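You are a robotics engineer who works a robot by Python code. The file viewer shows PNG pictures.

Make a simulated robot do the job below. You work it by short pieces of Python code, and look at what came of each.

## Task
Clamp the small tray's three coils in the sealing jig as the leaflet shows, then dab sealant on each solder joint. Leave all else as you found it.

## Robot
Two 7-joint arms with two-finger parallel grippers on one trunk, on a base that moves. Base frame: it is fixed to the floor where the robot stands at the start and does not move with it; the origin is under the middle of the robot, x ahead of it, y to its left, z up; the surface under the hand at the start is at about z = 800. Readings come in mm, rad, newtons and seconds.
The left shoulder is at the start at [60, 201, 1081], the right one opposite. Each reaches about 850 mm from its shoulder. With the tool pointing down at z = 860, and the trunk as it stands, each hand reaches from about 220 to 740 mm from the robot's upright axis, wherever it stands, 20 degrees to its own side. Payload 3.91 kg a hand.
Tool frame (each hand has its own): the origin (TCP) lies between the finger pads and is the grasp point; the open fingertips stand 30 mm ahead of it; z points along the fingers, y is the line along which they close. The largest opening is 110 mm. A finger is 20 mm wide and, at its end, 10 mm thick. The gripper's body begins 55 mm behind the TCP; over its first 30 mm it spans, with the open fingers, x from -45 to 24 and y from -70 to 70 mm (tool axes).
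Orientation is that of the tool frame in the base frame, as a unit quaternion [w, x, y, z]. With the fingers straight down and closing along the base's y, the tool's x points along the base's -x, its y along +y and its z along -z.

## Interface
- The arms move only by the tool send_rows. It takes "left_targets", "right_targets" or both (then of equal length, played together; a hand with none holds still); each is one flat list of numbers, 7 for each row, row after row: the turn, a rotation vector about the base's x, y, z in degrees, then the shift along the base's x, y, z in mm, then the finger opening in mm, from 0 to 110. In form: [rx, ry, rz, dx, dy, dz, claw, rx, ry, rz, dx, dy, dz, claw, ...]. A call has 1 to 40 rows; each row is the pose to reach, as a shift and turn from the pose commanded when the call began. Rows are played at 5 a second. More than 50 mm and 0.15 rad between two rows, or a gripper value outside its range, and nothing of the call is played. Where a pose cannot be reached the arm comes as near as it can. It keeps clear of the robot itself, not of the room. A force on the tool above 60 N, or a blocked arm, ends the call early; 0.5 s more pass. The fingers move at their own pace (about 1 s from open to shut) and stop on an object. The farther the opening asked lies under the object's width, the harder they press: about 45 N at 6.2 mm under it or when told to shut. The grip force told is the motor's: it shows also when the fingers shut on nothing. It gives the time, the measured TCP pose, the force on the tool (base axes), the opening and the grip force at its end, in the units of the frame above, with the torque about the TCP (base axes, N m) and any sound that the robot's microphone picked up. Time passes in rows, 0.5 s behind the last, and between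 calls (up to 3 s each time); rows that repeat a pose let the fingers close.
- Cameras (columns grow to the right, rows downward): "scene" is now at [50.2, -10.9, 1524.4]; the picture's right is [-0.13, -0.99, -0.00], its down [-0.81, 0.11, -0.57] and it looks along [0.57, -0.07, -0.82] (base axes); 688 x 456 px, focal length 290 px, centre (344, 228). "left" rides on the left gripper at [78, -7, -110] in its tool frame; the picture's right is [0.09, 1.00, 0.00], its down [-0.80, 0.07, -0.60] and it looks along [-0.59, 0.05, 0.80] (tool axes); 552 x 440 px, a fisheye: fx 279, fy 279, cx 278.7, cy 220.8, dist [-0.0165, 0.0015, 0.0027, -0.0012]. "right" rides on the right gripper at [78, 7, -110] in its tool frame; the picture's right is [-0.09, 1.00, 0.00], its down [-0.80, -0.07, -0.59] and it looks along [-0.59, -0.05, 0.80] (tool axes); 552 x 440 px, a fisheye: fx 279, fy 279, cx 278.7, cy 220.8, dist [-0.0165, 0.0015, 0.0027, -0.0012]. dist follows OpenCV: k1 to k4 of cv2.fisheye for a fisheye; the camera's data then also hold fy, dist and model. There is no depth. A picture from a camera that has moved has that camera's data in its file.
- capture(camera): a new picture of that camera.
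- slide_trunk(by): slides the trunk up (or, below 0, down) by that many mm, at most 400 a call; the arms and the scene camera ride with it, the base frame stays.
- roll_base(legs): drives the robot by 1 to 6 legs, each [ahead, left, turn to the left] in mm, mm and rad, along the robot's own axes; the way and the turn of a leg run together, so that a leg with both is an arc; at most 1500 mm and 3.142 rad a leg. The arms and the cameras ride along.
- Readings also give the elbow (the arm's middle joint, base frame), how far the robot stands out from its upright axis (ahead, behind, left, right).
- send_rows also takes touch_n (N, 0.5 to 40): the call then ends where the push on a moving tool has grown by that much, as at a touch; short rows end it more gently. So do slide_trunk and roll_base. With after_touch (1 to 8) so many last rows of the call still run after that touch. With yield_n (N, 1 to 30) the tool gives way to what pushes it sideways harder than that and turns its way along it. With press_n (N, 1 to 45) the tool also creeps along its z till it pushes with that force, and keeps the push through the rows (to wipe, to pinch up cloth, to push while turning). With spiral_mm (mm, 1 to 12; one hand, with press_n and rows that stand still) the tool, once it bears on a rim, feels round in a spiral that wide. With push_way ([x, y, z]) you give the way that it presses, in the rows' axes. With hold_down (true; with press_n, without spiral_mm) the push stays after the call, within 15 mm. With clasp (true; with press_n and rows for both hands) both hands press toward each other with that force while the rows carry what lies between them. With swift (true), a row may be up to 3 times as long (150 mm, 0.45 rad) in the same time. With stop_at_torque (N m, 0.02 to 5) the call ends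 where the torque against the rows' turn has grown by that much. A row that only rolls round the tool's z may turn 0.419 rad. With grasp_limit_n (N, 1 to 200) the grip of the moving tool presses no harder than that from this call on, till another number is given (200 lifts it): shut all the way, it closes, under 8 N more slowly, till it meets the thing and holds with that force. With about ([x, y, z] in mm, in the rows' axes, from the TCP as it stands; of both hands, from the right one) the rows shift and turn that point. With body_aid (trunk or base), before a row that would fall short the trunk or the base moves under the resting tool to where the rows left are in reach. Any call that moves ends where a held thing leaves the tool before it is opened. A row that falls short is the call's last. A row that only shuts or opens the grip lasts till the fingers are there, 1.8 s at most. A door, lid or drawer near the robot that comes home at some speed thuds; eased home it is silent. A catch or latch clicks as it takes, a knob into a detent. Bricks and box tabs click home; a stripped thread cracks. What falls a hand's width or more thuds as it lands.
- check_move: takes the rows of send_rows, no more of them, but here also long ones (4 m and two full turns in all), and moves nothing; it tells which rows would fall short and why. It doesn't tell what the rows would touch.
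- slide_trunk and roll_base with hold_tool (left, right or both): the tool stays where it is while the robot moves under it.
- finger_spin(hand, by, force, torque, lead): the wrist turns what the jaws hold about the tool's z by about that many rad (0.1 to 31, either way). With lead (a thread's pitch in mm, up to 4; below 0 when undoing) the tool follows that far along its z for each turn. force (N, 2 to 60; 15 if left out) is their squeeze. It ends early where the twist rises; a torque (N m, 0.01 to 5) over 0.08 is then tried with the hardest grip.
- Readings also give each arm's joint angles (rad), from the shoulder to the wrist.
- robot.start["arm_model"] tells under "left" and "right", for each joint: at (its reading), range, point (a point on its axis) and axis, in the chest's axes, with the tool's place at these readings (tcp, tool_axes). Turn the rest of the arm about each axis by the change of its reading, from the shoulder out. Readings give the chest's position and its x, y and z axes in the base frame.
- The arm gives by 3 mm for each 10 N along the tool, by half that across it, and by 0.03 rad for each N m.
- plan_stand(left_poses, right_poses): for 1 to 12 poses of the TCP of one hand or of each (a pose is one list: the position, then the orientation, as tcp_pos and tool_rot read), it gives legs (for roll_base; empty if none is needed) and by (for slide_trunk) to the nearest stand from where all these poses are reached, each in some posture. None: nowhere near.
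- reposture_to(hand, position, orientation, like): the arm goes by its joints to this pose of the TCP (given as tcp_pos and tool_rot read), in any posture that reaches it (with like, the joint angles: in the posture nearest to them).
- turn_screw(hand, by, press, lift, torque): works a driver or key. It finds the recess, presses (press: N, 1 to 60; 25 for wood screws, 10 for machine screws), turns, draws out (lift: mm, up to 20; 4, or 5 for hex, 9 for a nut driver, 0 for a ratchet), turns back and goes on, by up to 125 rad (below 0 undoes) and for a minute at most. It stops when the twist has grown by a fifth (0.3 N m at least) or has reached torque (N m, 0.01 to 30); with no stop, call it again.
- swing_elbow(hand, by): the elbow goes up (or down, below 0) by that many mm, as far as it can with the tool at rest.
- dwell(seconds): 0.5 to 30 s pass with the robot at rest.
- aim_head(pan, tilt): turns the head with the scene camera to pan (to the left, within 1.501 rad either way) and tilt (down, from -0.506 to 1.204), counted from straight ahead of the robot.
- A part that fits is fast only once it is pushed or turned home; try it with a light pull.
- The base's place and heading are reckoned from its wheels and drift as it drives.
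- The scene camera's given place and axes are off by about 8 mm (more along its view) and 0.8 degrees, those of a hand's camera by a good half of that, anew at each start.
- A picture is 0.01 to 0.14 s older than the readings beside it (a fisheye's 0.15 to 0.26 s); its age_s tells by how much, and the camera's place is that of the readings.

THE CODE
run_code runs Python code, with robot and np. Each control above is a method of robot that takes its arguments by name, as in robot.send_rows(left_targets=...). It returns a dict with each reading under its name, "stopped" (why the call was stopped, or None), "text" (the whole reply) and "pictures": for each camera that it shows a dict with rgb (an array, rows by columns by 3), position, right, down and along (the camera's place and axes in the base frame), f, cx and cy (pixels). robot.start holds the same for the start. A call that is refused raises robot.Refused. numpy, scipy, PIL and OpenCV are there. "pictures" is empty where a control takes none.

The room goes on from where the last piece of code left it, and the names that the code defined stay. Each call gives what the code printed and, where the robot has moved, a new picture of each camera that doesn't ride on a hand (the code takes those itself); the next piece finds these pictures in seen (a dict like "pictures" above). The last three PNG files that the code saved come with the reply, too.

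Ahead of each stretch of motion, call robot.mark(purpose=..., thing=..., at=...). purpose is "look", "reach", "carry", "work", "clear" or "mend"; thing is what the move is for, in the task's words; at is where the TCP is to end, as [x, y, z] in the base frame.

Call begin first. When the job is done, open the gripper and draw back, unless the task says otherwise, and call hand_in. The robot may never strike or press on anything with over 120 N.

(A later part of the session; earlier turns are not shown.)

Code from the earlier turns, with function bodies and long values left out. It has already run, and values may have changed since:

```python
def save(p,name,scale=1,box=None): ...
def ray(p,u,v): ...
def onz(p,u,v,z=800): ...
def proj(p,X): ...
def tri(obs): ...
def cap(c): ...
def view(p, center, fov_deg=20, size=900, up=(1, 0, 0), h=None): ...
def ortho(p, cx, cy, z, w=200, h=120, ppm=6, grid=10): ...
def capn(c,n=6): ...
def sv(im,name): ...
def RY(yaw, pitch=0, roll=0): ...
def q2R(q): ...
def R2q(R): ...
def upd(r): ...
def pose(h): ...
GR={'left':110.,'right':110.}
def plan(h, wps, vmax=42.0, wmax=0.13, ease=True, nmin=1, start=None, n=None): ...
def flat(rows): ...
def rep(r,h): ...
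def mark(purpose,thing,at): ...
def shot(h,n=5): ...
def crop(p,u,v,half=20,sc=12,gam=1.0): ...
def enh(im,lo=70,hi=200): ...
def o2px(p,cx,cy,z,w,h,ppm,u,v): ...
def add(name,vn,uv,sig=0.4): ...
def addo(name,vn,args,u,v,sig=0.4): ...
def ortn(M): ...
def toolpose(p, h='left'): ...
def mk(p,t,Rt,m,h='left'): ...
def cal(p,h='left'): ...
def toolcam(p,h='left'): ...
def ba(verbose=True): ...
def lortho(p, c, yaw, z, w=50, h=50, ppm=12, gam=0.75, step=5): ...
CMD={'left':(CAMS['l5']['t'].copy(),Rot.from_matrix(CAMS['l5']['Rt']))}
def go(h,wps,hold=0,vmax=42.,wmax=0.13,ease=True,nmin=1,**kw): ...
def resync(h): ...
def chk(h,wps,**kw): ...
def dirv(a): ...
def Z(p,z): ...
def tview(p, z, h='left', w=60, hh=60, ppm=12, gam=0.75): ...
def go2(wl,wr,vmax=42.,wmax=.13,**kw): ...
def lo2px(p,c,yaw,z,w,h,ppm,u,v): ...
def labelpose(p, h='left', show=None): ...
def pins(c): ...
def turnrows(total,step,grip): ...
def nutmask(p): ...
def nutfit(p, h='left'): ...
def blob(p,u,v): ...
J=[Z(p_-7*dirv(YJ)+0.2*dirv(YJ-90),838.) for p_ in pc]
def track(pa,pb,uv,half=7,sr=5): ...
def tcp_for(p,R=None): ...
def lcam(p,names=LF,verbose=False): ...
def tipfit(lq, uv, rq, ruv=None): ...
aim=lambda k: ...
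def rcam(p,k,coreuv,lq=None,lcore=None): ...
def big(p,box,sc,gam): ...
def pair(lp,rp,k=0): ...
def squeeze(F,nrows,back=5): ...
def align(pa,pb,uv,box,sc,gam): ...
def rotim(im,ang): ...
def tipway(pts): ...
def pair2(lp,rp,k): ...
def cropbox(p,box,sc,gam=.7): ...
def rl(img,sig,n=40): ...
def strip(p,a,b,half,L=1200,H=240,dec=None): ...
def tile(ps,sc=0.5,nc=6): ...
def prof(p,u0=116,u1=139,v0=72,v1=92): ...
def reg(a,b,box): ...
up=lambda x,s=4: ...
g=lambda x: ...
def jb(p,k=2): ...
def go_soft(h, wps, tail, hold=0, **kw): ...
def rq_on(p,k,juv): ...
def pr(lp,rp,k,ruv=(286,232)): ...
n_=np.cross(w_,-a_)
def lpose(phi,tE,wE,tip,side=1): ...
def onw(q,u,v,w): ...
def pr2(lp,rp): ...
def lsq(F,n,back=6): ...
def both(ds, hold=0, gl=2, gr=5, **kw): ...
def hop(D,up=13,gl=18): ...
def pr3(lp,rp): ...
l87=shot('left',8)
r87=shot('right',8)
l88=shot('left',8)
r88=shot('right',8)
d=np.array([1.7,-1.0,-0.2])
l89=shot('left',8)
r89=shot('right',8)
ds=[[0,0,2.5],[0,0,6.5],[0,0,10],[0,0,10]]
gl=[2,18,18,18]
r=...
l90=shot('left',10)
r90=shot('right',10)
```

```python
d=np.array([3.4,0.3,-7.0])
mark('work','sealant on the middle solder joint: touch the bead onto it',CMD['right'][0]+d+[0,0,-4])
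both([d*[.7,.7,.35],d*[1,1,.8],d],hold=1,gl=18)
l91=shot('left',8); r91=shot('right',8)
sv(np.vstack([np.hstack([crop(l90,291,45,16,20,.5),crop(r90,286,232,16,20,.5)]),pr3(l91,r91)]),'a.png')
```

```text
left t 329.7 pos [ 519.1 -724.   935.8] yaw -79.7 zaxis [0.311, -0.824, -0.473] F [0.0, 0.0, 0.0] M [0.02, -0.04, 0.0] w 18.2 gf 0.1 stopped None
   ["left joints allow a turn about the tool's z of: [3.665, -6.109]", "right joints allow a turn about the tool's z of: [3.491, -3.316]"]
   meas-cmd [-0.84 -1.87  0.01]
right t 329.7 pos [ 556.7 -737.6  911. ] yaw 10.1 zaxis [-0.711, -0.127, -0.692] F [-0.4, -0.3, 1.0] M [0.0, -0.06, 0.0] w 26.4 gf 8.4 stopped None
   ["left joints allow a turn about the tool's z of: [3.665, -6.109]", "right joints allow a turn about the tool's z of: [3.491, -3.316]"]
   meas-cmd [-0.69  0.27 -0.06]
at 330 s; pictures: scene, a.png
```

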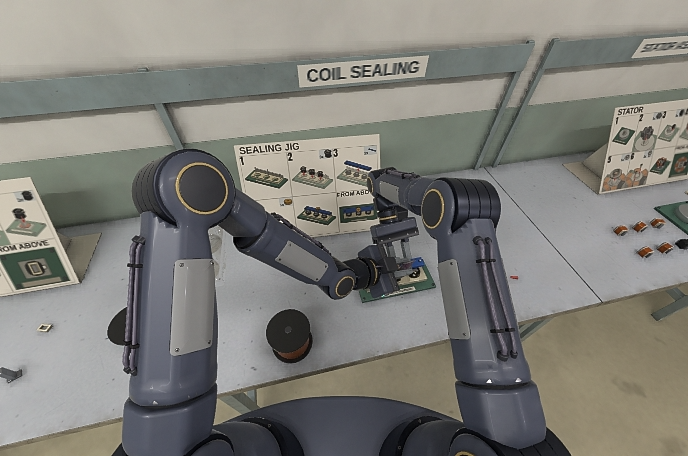

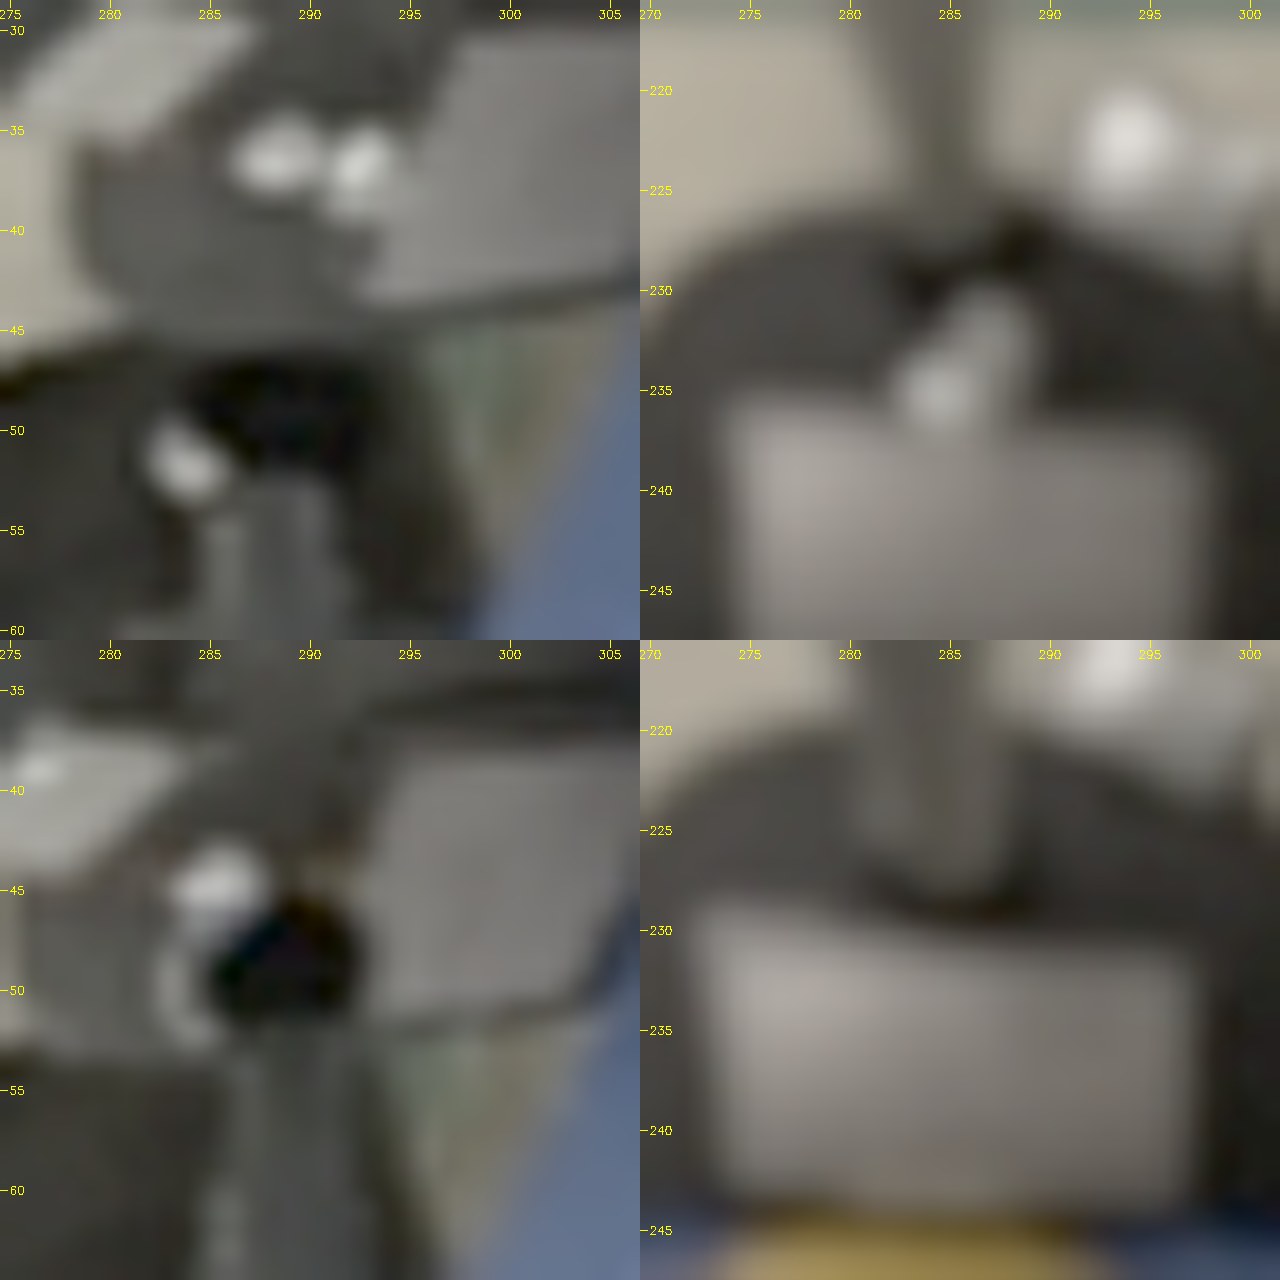

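```python
def touchdown(dxy,dz,gl=18,tn=1.5):
    n=int(np.ceil(abs(dz)/1.2))
    ds=[[dxy[0]*min(1,(i+1)/2),dxy[1]*min(1,(i+1)/2),dz*(i+1)/n] for i in range(n)]
    return both(ds,gl=gl,touch_n=tn)
r=touchdown((0.5,0.2),-7)
print(r['text'][:300])
l92=shot('left',8); r92=shot('right',8)
sv(np.vstack([pr3(l91,r91),np.hstack([crop(l92,291,49,16,20,.5),crop(r92,286,228,16,20,.5)])]),'a.png')
```

```text
left t 331.1 pos [ 521.6 -722.8  931.5] yaw -79.7 zaxis [0.311, -0.824, -0.473] F [0.2, -0.2, -0.2] M [0.03, 0.02, 0.01] w 18.2 gf 0.1 stopped stopped in row 4 (right hand): the force on the tool changed by as much as was asked; the commanded pose now lies on the row's line, as far along as the tool got
   ["left joints allow a turn about the tool's z of: [3.665, -6.109]", "right joints allow a turn about the tool's z of: [3.491, -3.316]", "stopped in row 4 (right hand): the force on the tool changed by as much as was asked; the commanded pose now lies on the row's line, as far along as the tool got"]
right t 331.1 pos [ 556.2 -739.1  909.4] yaw 10.2 zaxis [-0.711, -0.129, -0.692] F [0.2, -0.1, 0.3] M [-0.03, -0.04, -0.01] w 26.4 gf 8.1 stopped stopped in row 4 (right hand): the force on the tool changed by as much as was asked; the commanded pose now lies on the row's line, as far along as the tool got
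   ["left joints allow a turn about the tool's z of: [3.665, -6.109]", "right joints allow a turn about the tool's z of: [3.491, -3.316]", "stopped in row 4 (right hand): the force on the tool changed by as much as was asked; the commanded pose now lies on the row's line, as far along as the tool got"]
clock: 331.1
left_tcp_pos: [521.6, -722.8, 931.5]
left_tool_rot: [0.469, 0.61, 0.604, -0.209]
left_force: [0.2, -0.2, -0.2]
left_moment: [0.03, 0.02, 0.01]
left_gripper_width: 18.2
left_grasp_force: 0.1
left_joint angles: [-0.279, 0.974, 0.237, 1.981, -0.424, -0.517, -0.745]
left_elbow: [445.1, -374
at 331 s; pictures: scene, a.png
```

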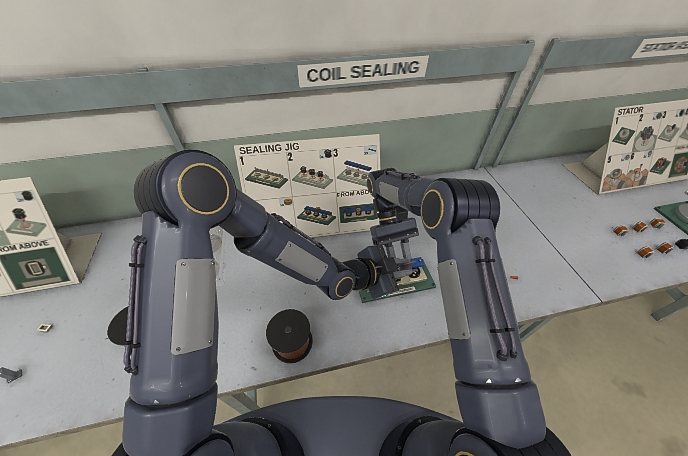

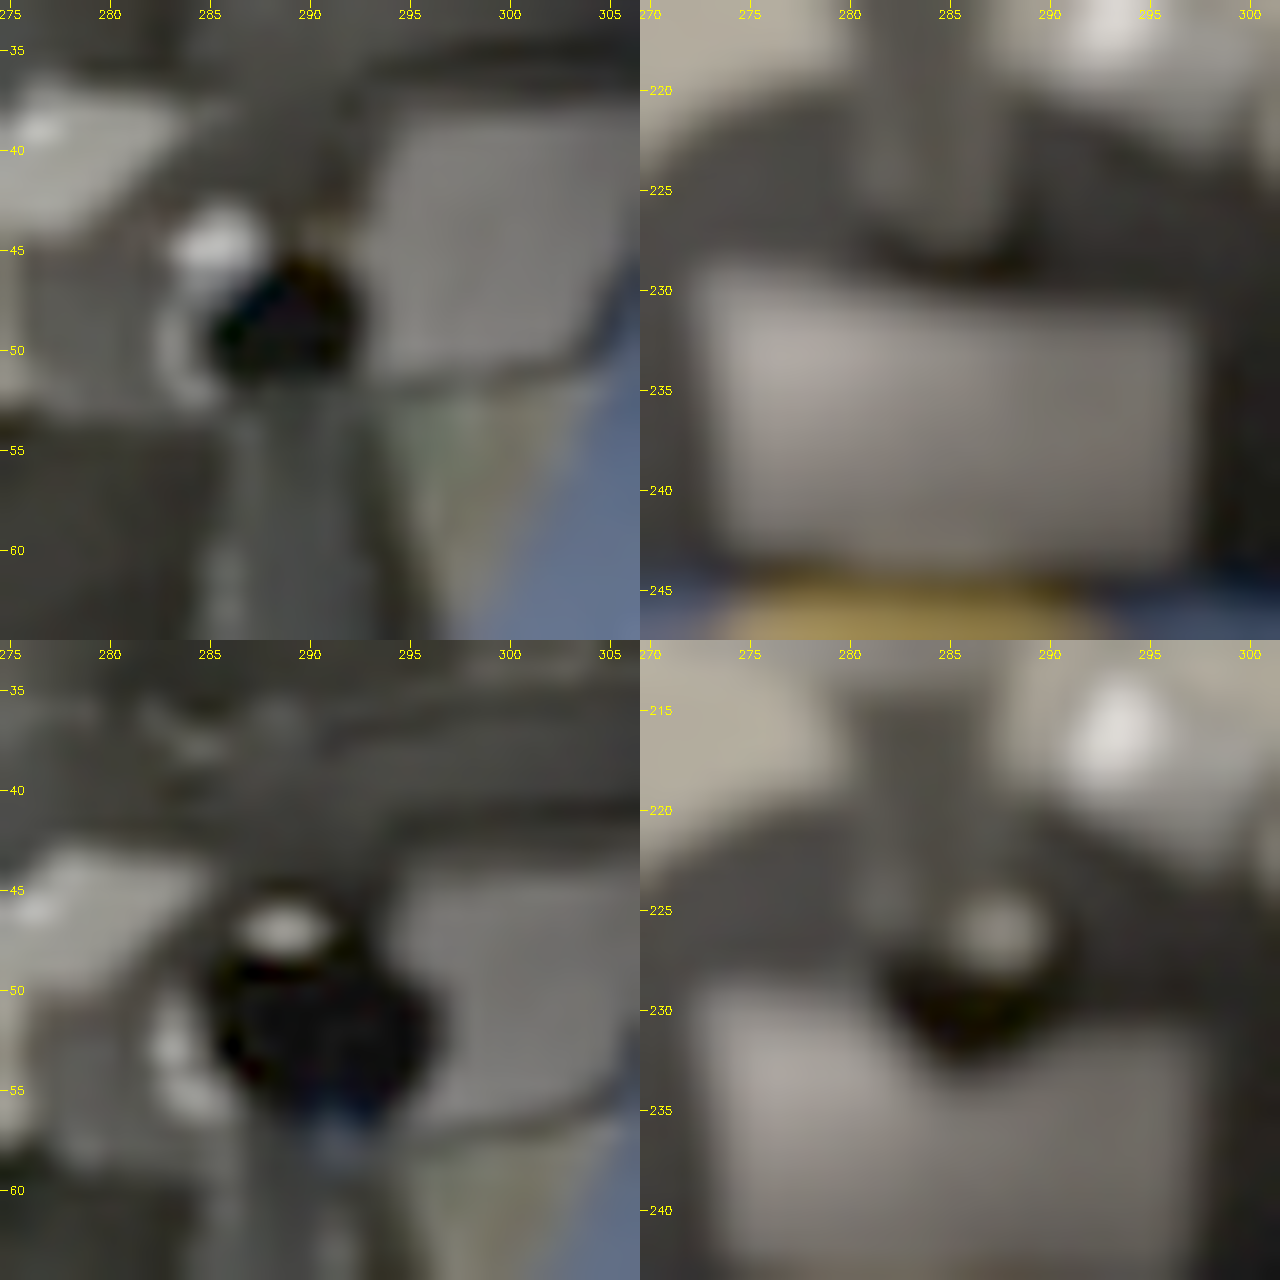

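```python
D=J[0]-J[1]+[-0.8,0.3,5.0]
ds=hop(D)
mark('carry','sealant tube to the near solder joint',CMD['right'][0]+D)
both(ds,hold=1,gl=18)
l93=shot('left',10); r93=shot('right',10)
sv(np.hstack([crop(l93,289,47,16,20,.5),crop(r93,286,228,16,20,.5)]),'a.png')
sv(big(l93,(230,10,380,230),5,.6),'b.png');sv(big(r93,(130,170,380,270),6,.6),'c.png')
```

```text
left t 332.9 pos [ 515.7 -666.3  936.7] yaw -79.7 zaxis [0.311, -0.824, -0.473] F [0.3, 0.3, 0.9] M [0.0, 0.0, 0.01] w 18.2 gf 0.0 stopped None
   ["left joints allow a turn about the tool's z of: [3.491, -6.283]", "right joints allow a turn about the tool's z of: [3.491, -3.316]"]
   meas-cmd [-0.8  0.5  0.2]
right t 332.9 pos [ 551.9 -681.5  913.8] yaw 9.8 zaxis [-0.71, -0.122, -0.694] F [-0.6, 0.1, -0.9] M [-0.01, -0.01, 0.0] w 26.4 gf 8.1 stopped None
   ["left joints allow a turn about the tool's z of: [3.491, -6.283]", "right joints allow a turn about the tool's z of: [3.491, -3.316]"]
   meas-cmd [ 0.8  1.6 -0.6]
at 333 s; pictures: scene, a.png, b.png, c.png
```

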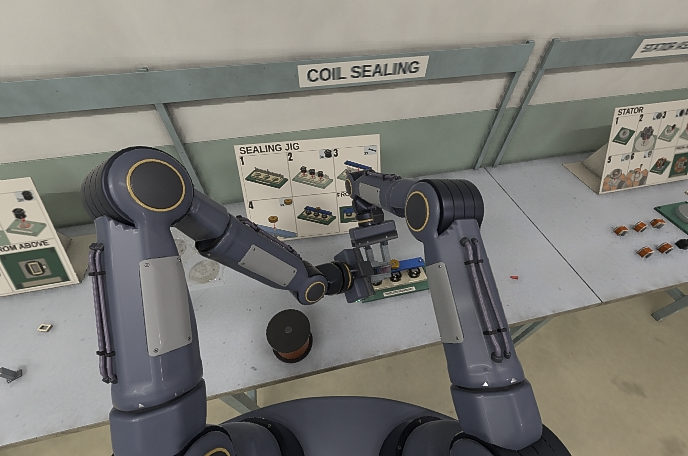

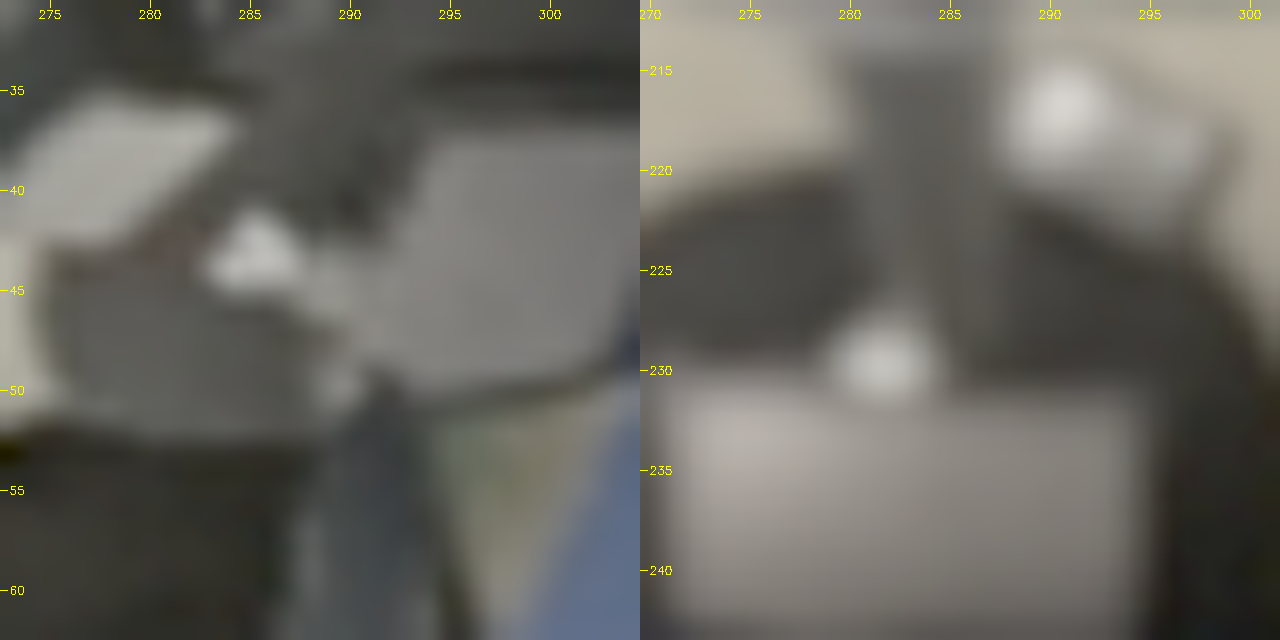

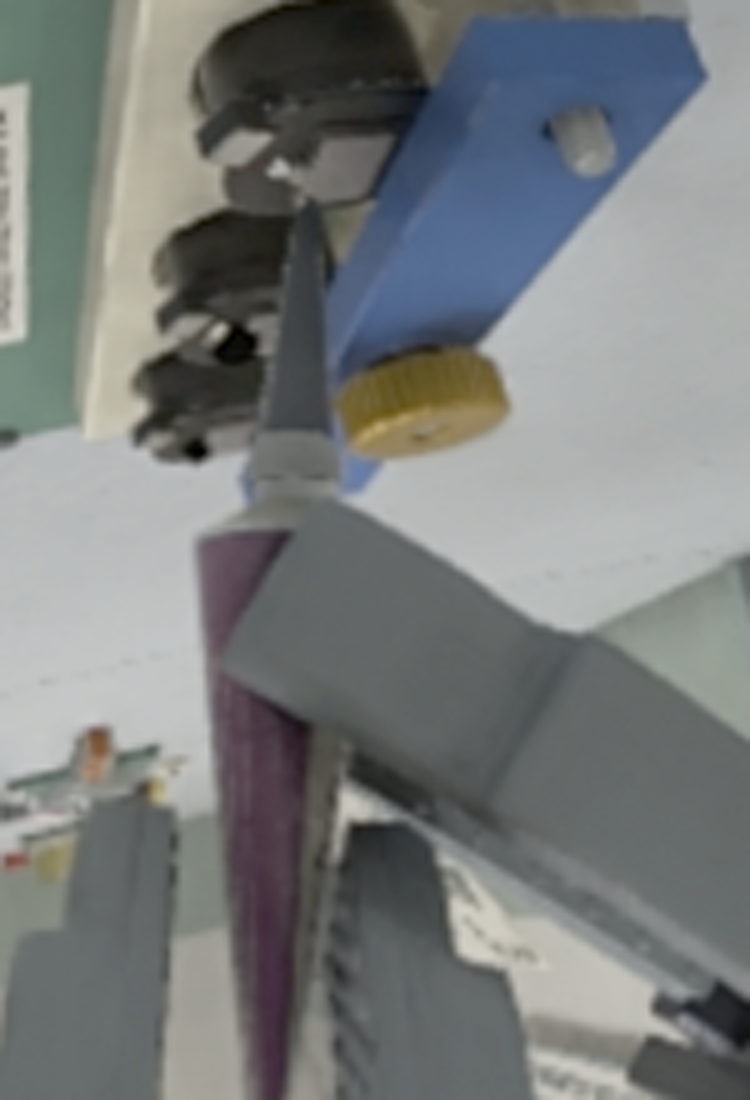

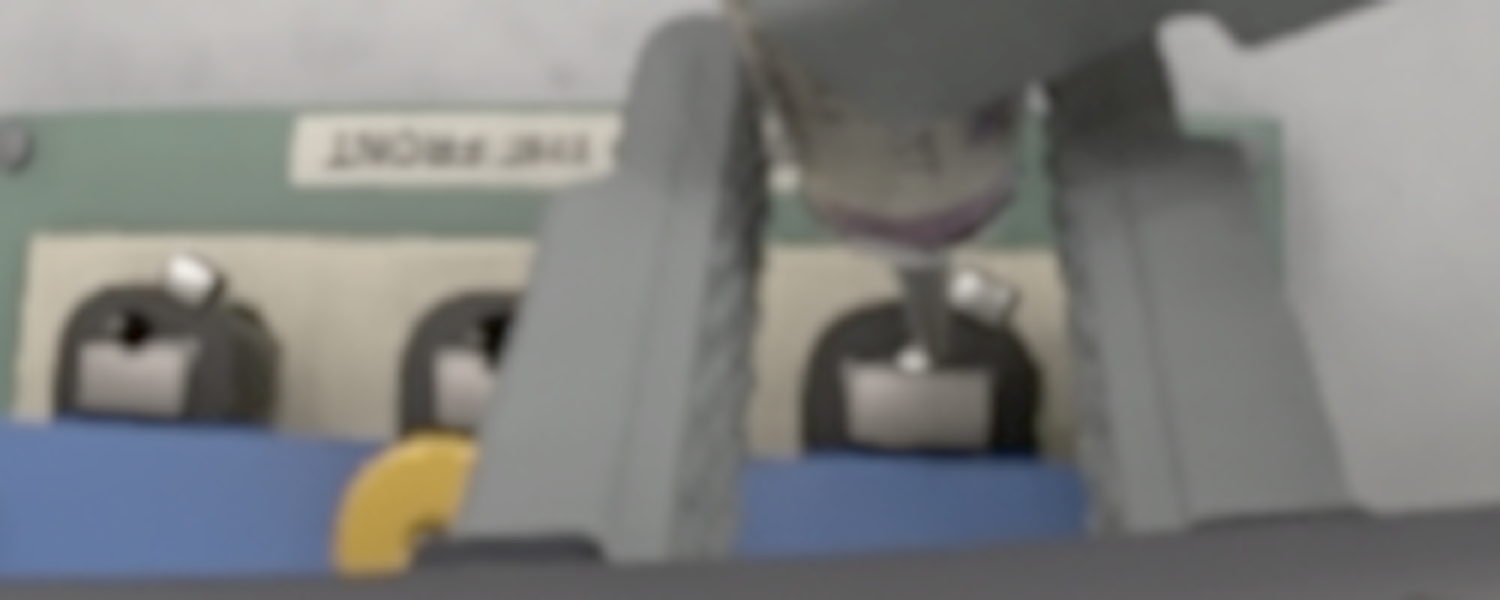

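```python
def tubeu(p,v):
    a=p['rgb'][v-2:v+3,262:305].astype(float).mean(0)
    m=np.clip((a[:,0]+a[:,2])/2-a[:,1]-4,0,None)
    return 262+(m*np.arange(len(m))).sum()/m.sum()
for n in('l78','l79','l80','l85','l86','l87','l89','l90','l91','l92','l93'):
    p=globals()[n];print(n,[round(tubeu(p,v),1) for v in(165,180,200,220)],p['w'])
q=cal(l93,'left');P,R=pose('left');X=P+R.apply([8,0,20]);print(proj(q,X),proj(q,X+n_)-proj(q,X))
```

```text
l78 [np.float64(277.1), np.float64(277.9), np.float64(277.9), np.float64(277.1)] 22.6
l79 [np.float64(277.2), np.float64(278.8), np.float64(279.2), np.float64(278.1)] 13.6
l80 [np.float64(277.6), np.float64(279.3), np.float64(279.0), np.float64(278.3)] 11.9
l85 [np.float64(277.9), np.float64(279.0), np.float64(279.6), np.float64(279.4)] 18.0
l86 [np.float64(278.2), np.float64(279.5), np.float64(279.0), np.float64(278.7)] 12.0
l87 [np.float64(278.6), np.float64(279.2), np.float64(279.1), np.float64(278.6)] 11.6
l89 [np.float64(278.2), np.float64(279.3), np.float64(279.1), np.float64(278.8)] 11.6
l90 [np.float64(279.2), np.float64(280.6), np.float64(281.5), np.float64(281.8)] 18.2
l91 [np.float64(280.2), np.float64(281.9), np.float64(282.3), np.float64(282.9)] 18.2
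l92 [np.float64(279.1), np.float64(279.6), np.float64(281.4), np.float64(281.3)] 18.2
l93 [np.float64(281.1), np.float64(281.8), np.float64(282.9), np.float64(283.1)] 18.2
[[283.02 181.83]] [[1.86 0.16]]
at 333 s; pictures: none, as the robot has not moved
```

```python
d=np.array([-0.8,-1.5,-1.2]);dl=d+1.3*n_
mark('work','sealant on the near solder joint: press out a bead',CMD['right'][0]+d)
L=[[0,0,0,*(dl*.7),18],[0,0,0,*dl,14]]+[[0,0,0,*dl,0]]*7
Rr2=[[0,0,0,*(d*.7),5]]+[[0,0,0,*d,5]]*8
r=upd(robot.send_rows(left_targets=flat(L),right_targets=flat(Rr2),grasp_limit_n=21));rep(r,'left');rep(r,'right')
CMD['left']=(CMD['left'][0]+dl,CMD['left'][1]);CMD['right']=(CMD['right'][0]+d,CMD['right'][1]);GR['left']=0
l94=shot('left',4); r94=shot('right',4)
sv(np.vstack([np.hstack([crop(a,289,47,16,20,.5),crop(b,286,228,16,20,.5)]) for a,b in((l93,r93),(l94,r94))]),'a.png')
```

```text
left t 335.2 pos [ 515.7 -667.3  936.8] yaw -80.1 zaxis [0.306, -0.826, -0.474] F [0.2, 0.1, 0.1] M [0.01, -0.02, 0.03] w 12.6 gf 18.8 stopped None
   ["left joints allow a turn about the tool's z of: [3.491, -6.283]", "right joints allow a turn about the tool's z of: [3.491, -3.316]"]
right t 335.2 pos [ 550.8 -683.1  912.5] yaw 9.8 zaxis [-0.71, -0.122, -0.694] F [0.4, -0.2, 0.4] M [0.01, 0.03, 0.0] w 25.5 gf 20.5 stopped None
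   ["left joints allow a turn about the tool's z of: [3.491, -6.283]", "right joints allow a turn about the tool's z of: [3.491, -3.316]"]
at 335 s; pictures: scene, a.png
```

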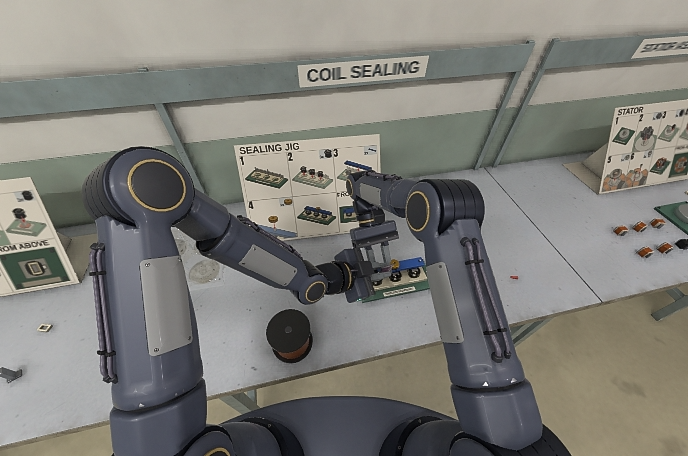

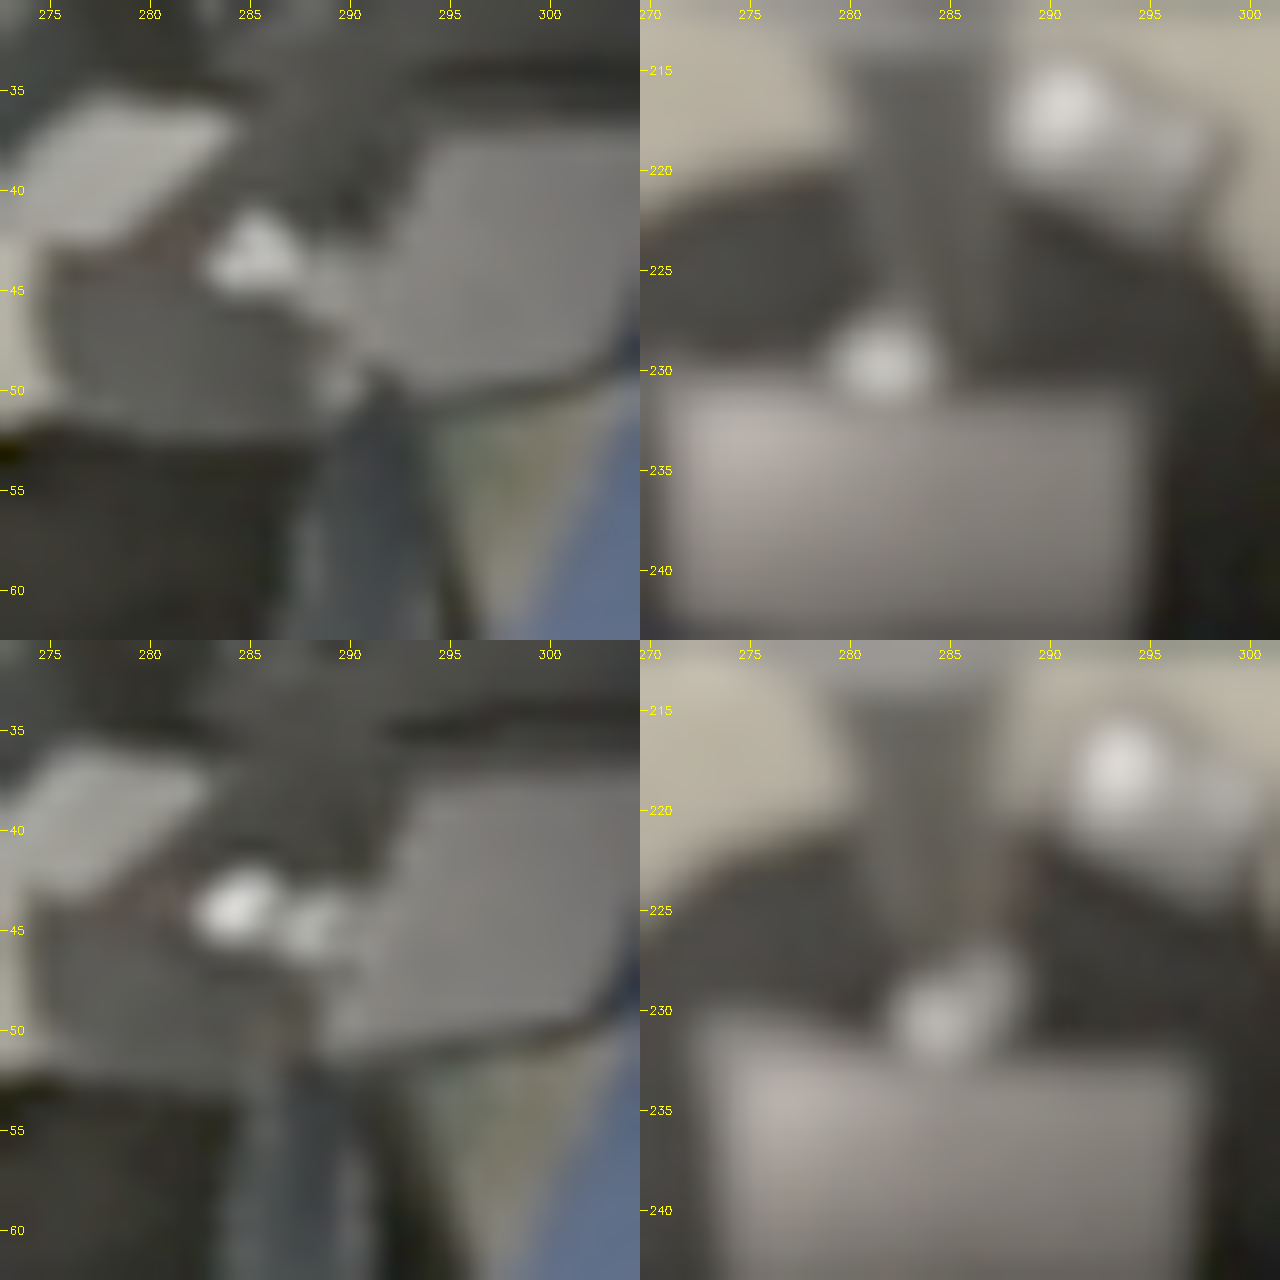

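```python
mark('work','sealant on the near solder joint: press out a bead',CMD['left'][0])
r=upd(robot.send_rows(left_targets=flat([[0,0,0,0,0,0,0]]*3),grasp_limit_n=26));rep(r,'left');rep(r,'right')
l95=shot('left',4); r95=shot('right',4)
sv(np.vstack([np.hstack([crop(a,289,47,16,20,.5),crop(b,286,228,16,20,.5)]) for a,b in((l94,r94),(l95,r95))]),'a.png')
sv(np.hstack([big(l89,(230,20,380,270),4,.7),big(l95,(230,20,380,270),4,.7)]),'b.png')
```

```text
left t 336.0 pos [ 515.6 -667.7  936.8] yaw -80.2 zaxis [0.305, -0.825, -0.475] F [-1.0, 1.7, -0.1] M [0.03, 0.01, 0.01] w 11.6 gf 23.1 stopped None
   ["left joints allow a turn about the tool's z of: [3.491, -6.283]"]
right t 336.0 pos [ 550.9 -683.4  912.5] yaw 9.9 zaxis [-0.71, -0.123, -0.694] F [-0.1, -0.8, 1.5] M [0.0, 0.04, -0.01] w 25.5 gf 20.5 stopped None
   ["left joints allow a turn about the tool's z of: [3.491, -6.283]"]
at 336 s; pictures: scene, a.png, b.png
```

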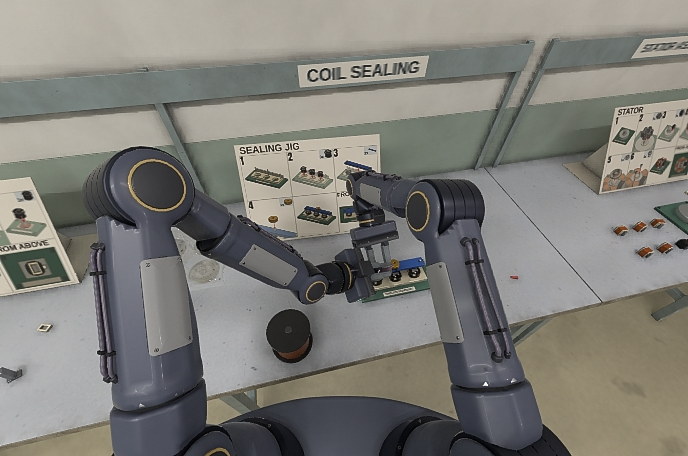

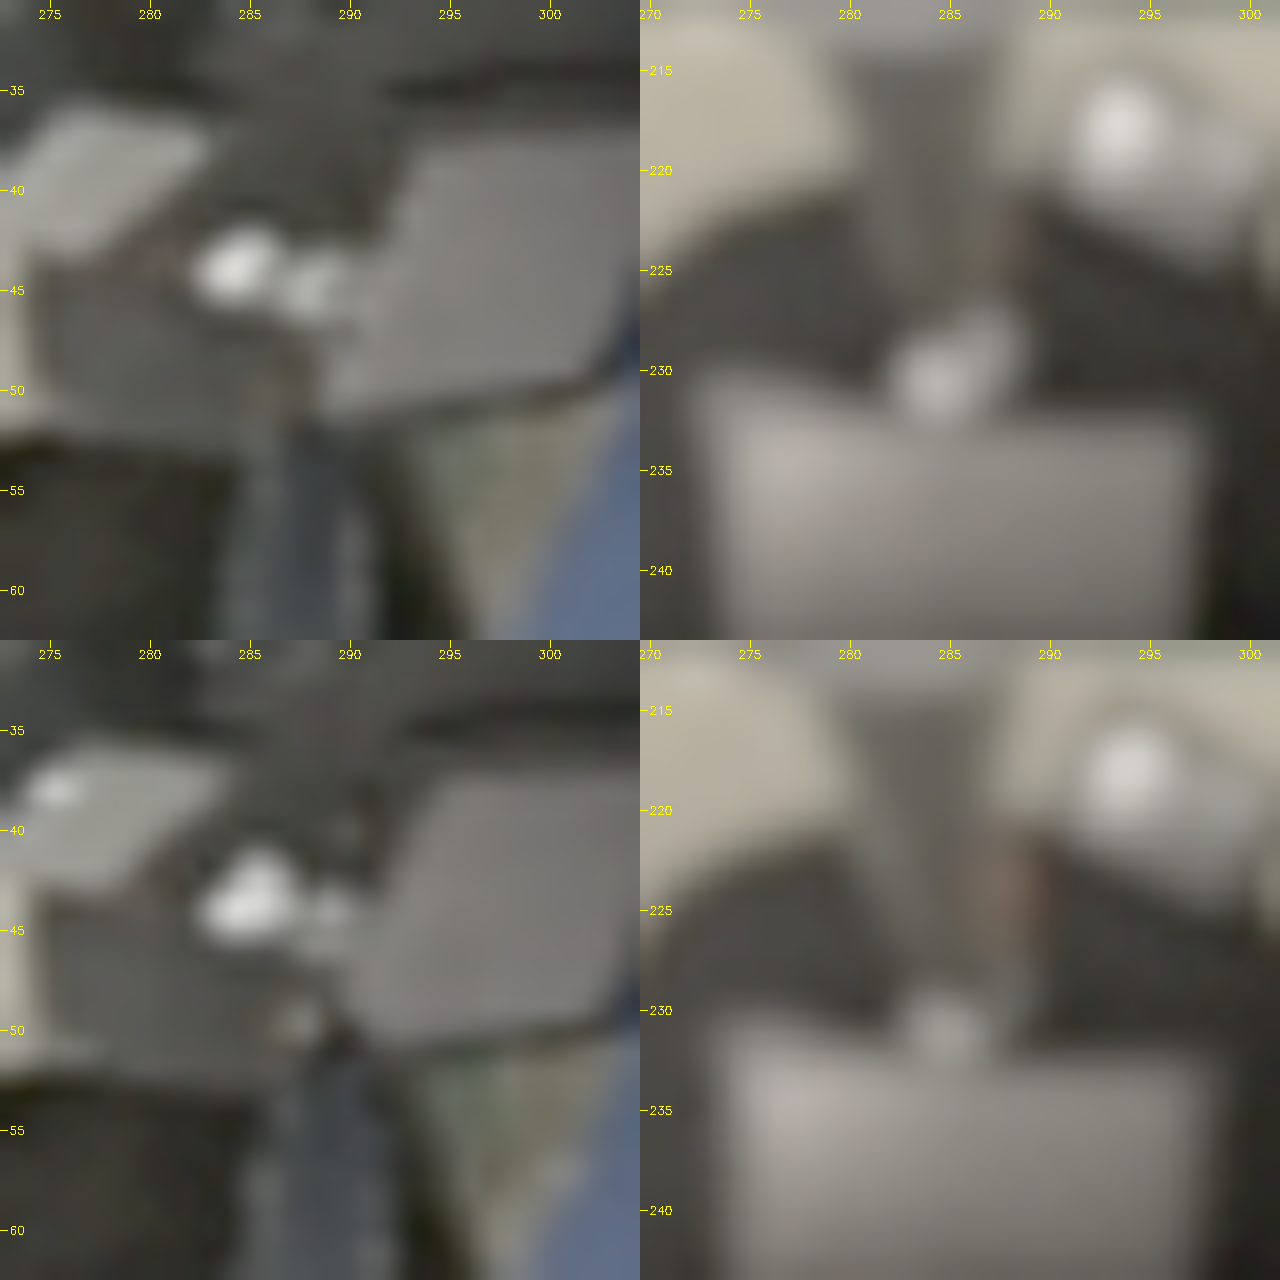

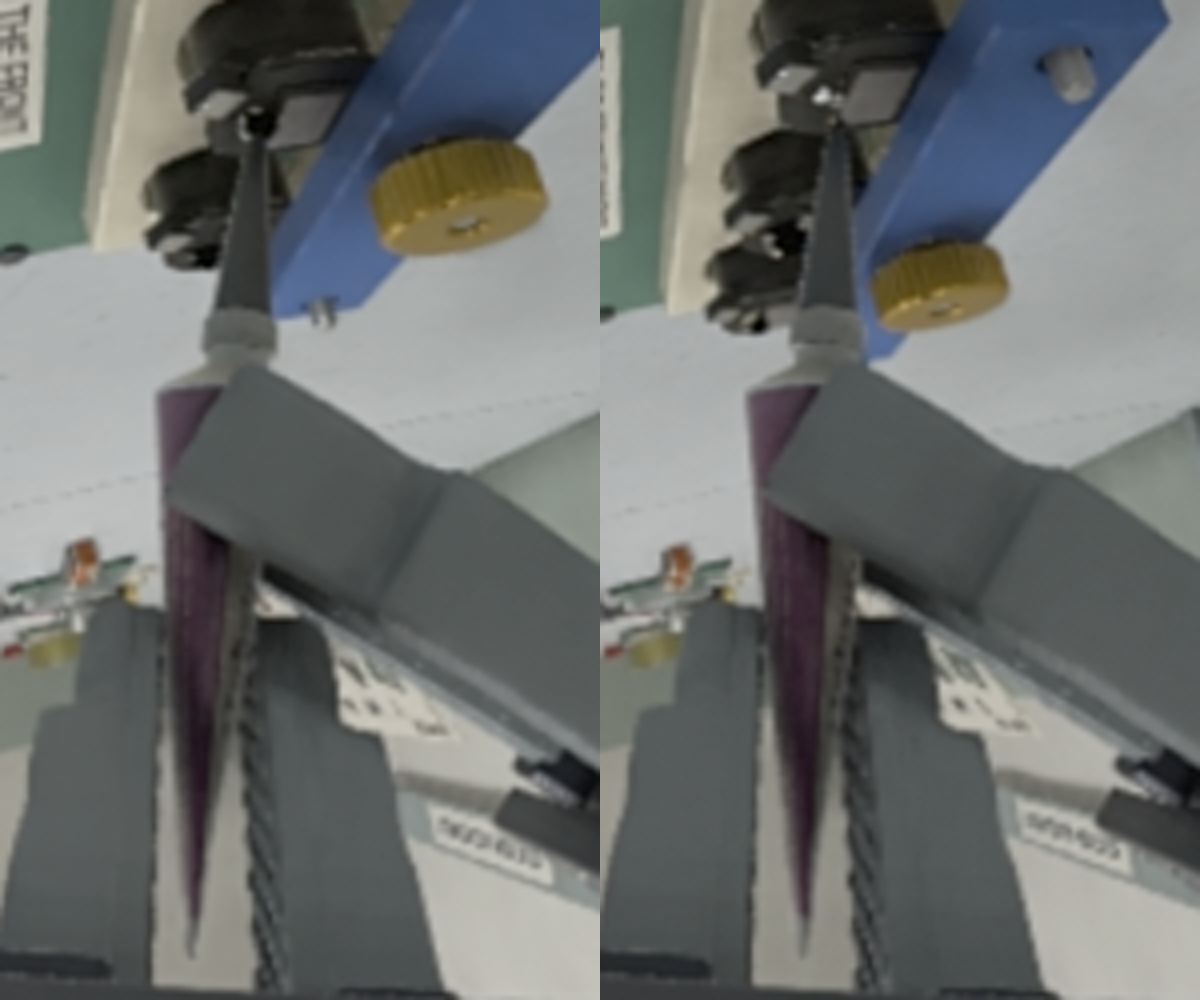

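```python
r=upd(robot.dwell(seconds=1.0));rep(r,'left')
l96=shot('left',4); r96=shot('right',4)
sv(np.vstack([np.hstack([crop(a,289,47,16,20,.5),crop(b,286,228,16,20,.5)]) for a,b in((l95,r95),(l96,r96))]),'a.png')
```

```text
left t 337.0 pos [ 515.6 -667.5  936.8] yaw -80.3 zaxis [0.303, -0.826, -0.475] F [-0.6, 0.6, -0.8] M [0.02, 0.07, 0.0] w 11.5 gf 23.1 stopped None
at 337 s; pictures: scene, a.png
```

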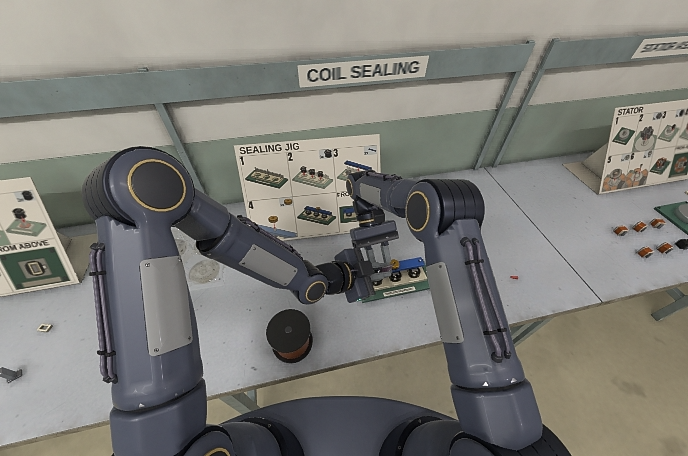

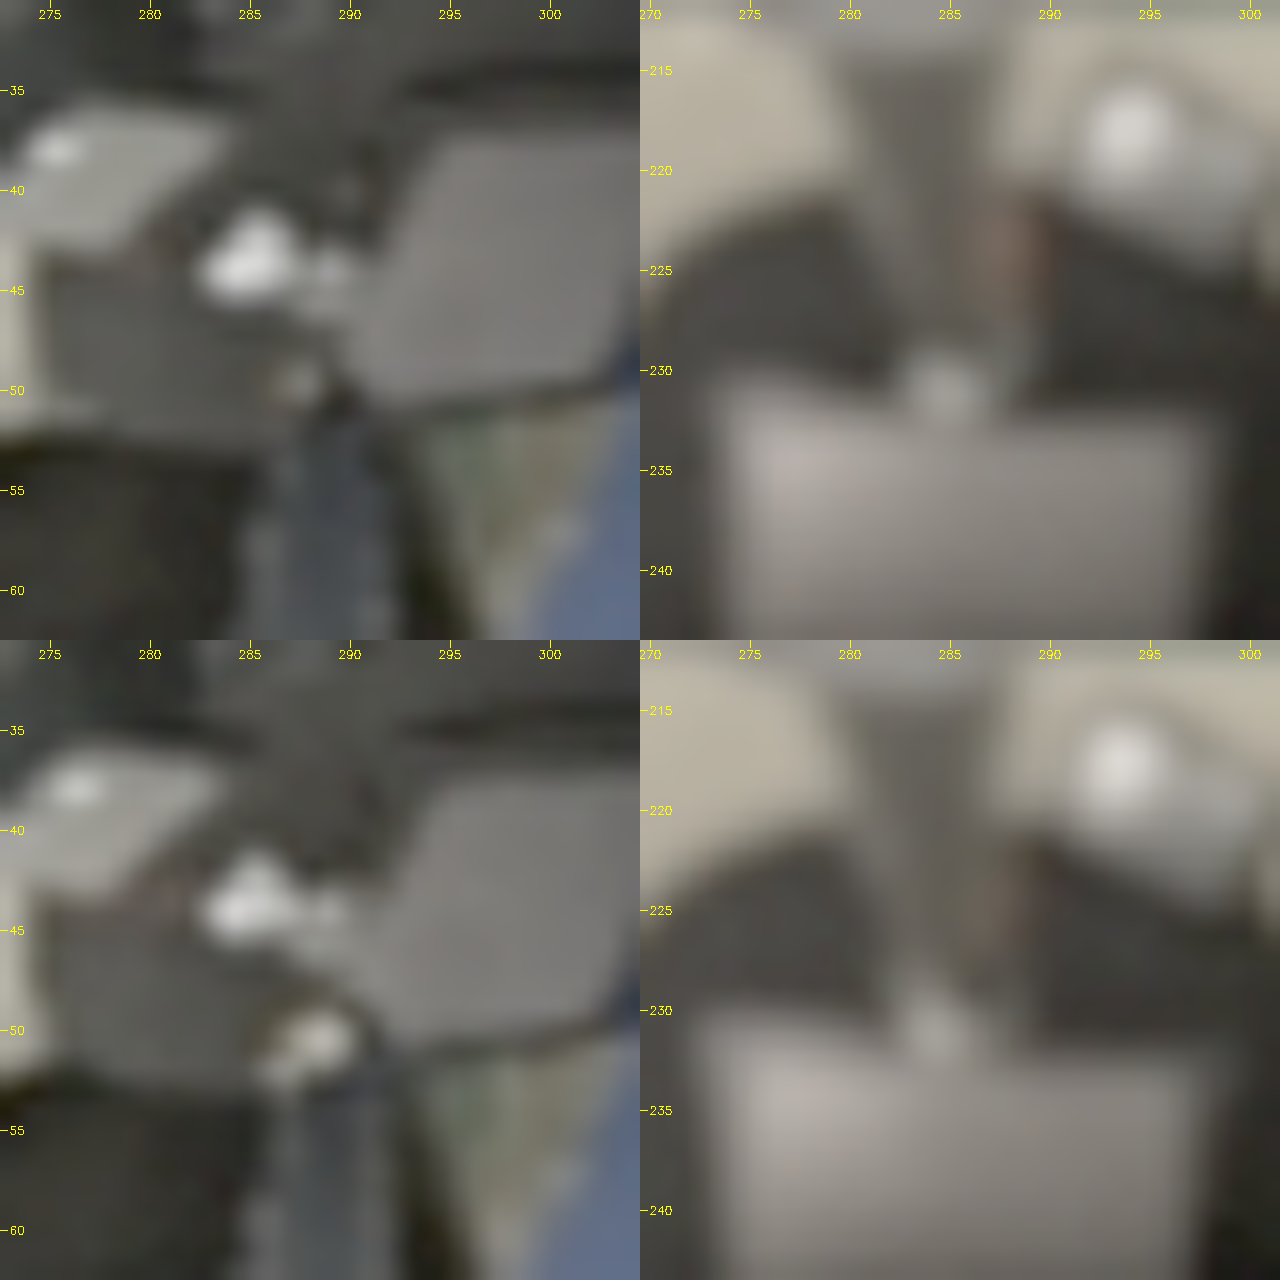

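```python
d=np.array([0.4,1.0,-1.2])
mark('work','sealant on the near solder joint: bead to the joint',CMD['right'][0]+d)
both([d*.6,d],hold=2,gl=0)
l97=shot('left',4); r97=shot('right',4)
sv(np.vstack([np.hstack([crop(a,289,47,16,20,.5),crop(b,286,228,16,20,.5)]) for a,b in((l96,r96),(l97,r97))]),'a.png')
```

```text
left t 337.9 pos [ 515.8 -667.2  934.7] yaw -80.3 zaxis [0.302, -0.827, -0.475] F [-1.2, 0.1, 0.3] M [0.06, 0.02, -0.01] w 11.5 gf 22.9 stopped None
   ["left joints allow a turn about the tool's z of: [3.491, -6.283]", "right joints allow a turn about the tool's z of: [3.491, -3.316]"]
   meas-cmd [-1.51 -0.12  0.18]
right t 337.9 pos [ 552.1 -682.4  912. ] yaw 9.7 zaxis [-0.71, -0.121, -0.694] F [1.1, 0.9, 1.2] M [0.01, 0.06, -0.02] w 25.5 gf 20.2 stopped None
   ["left joints allow a turn about the tool's z of: [3.491, -6.283]", "right joints allow a turn about the tool's z of: [3.491, -3.316]"]
   meas-cmd [1.4 1.2 0. ]
at 338 s; pictures: scene, a.png
```

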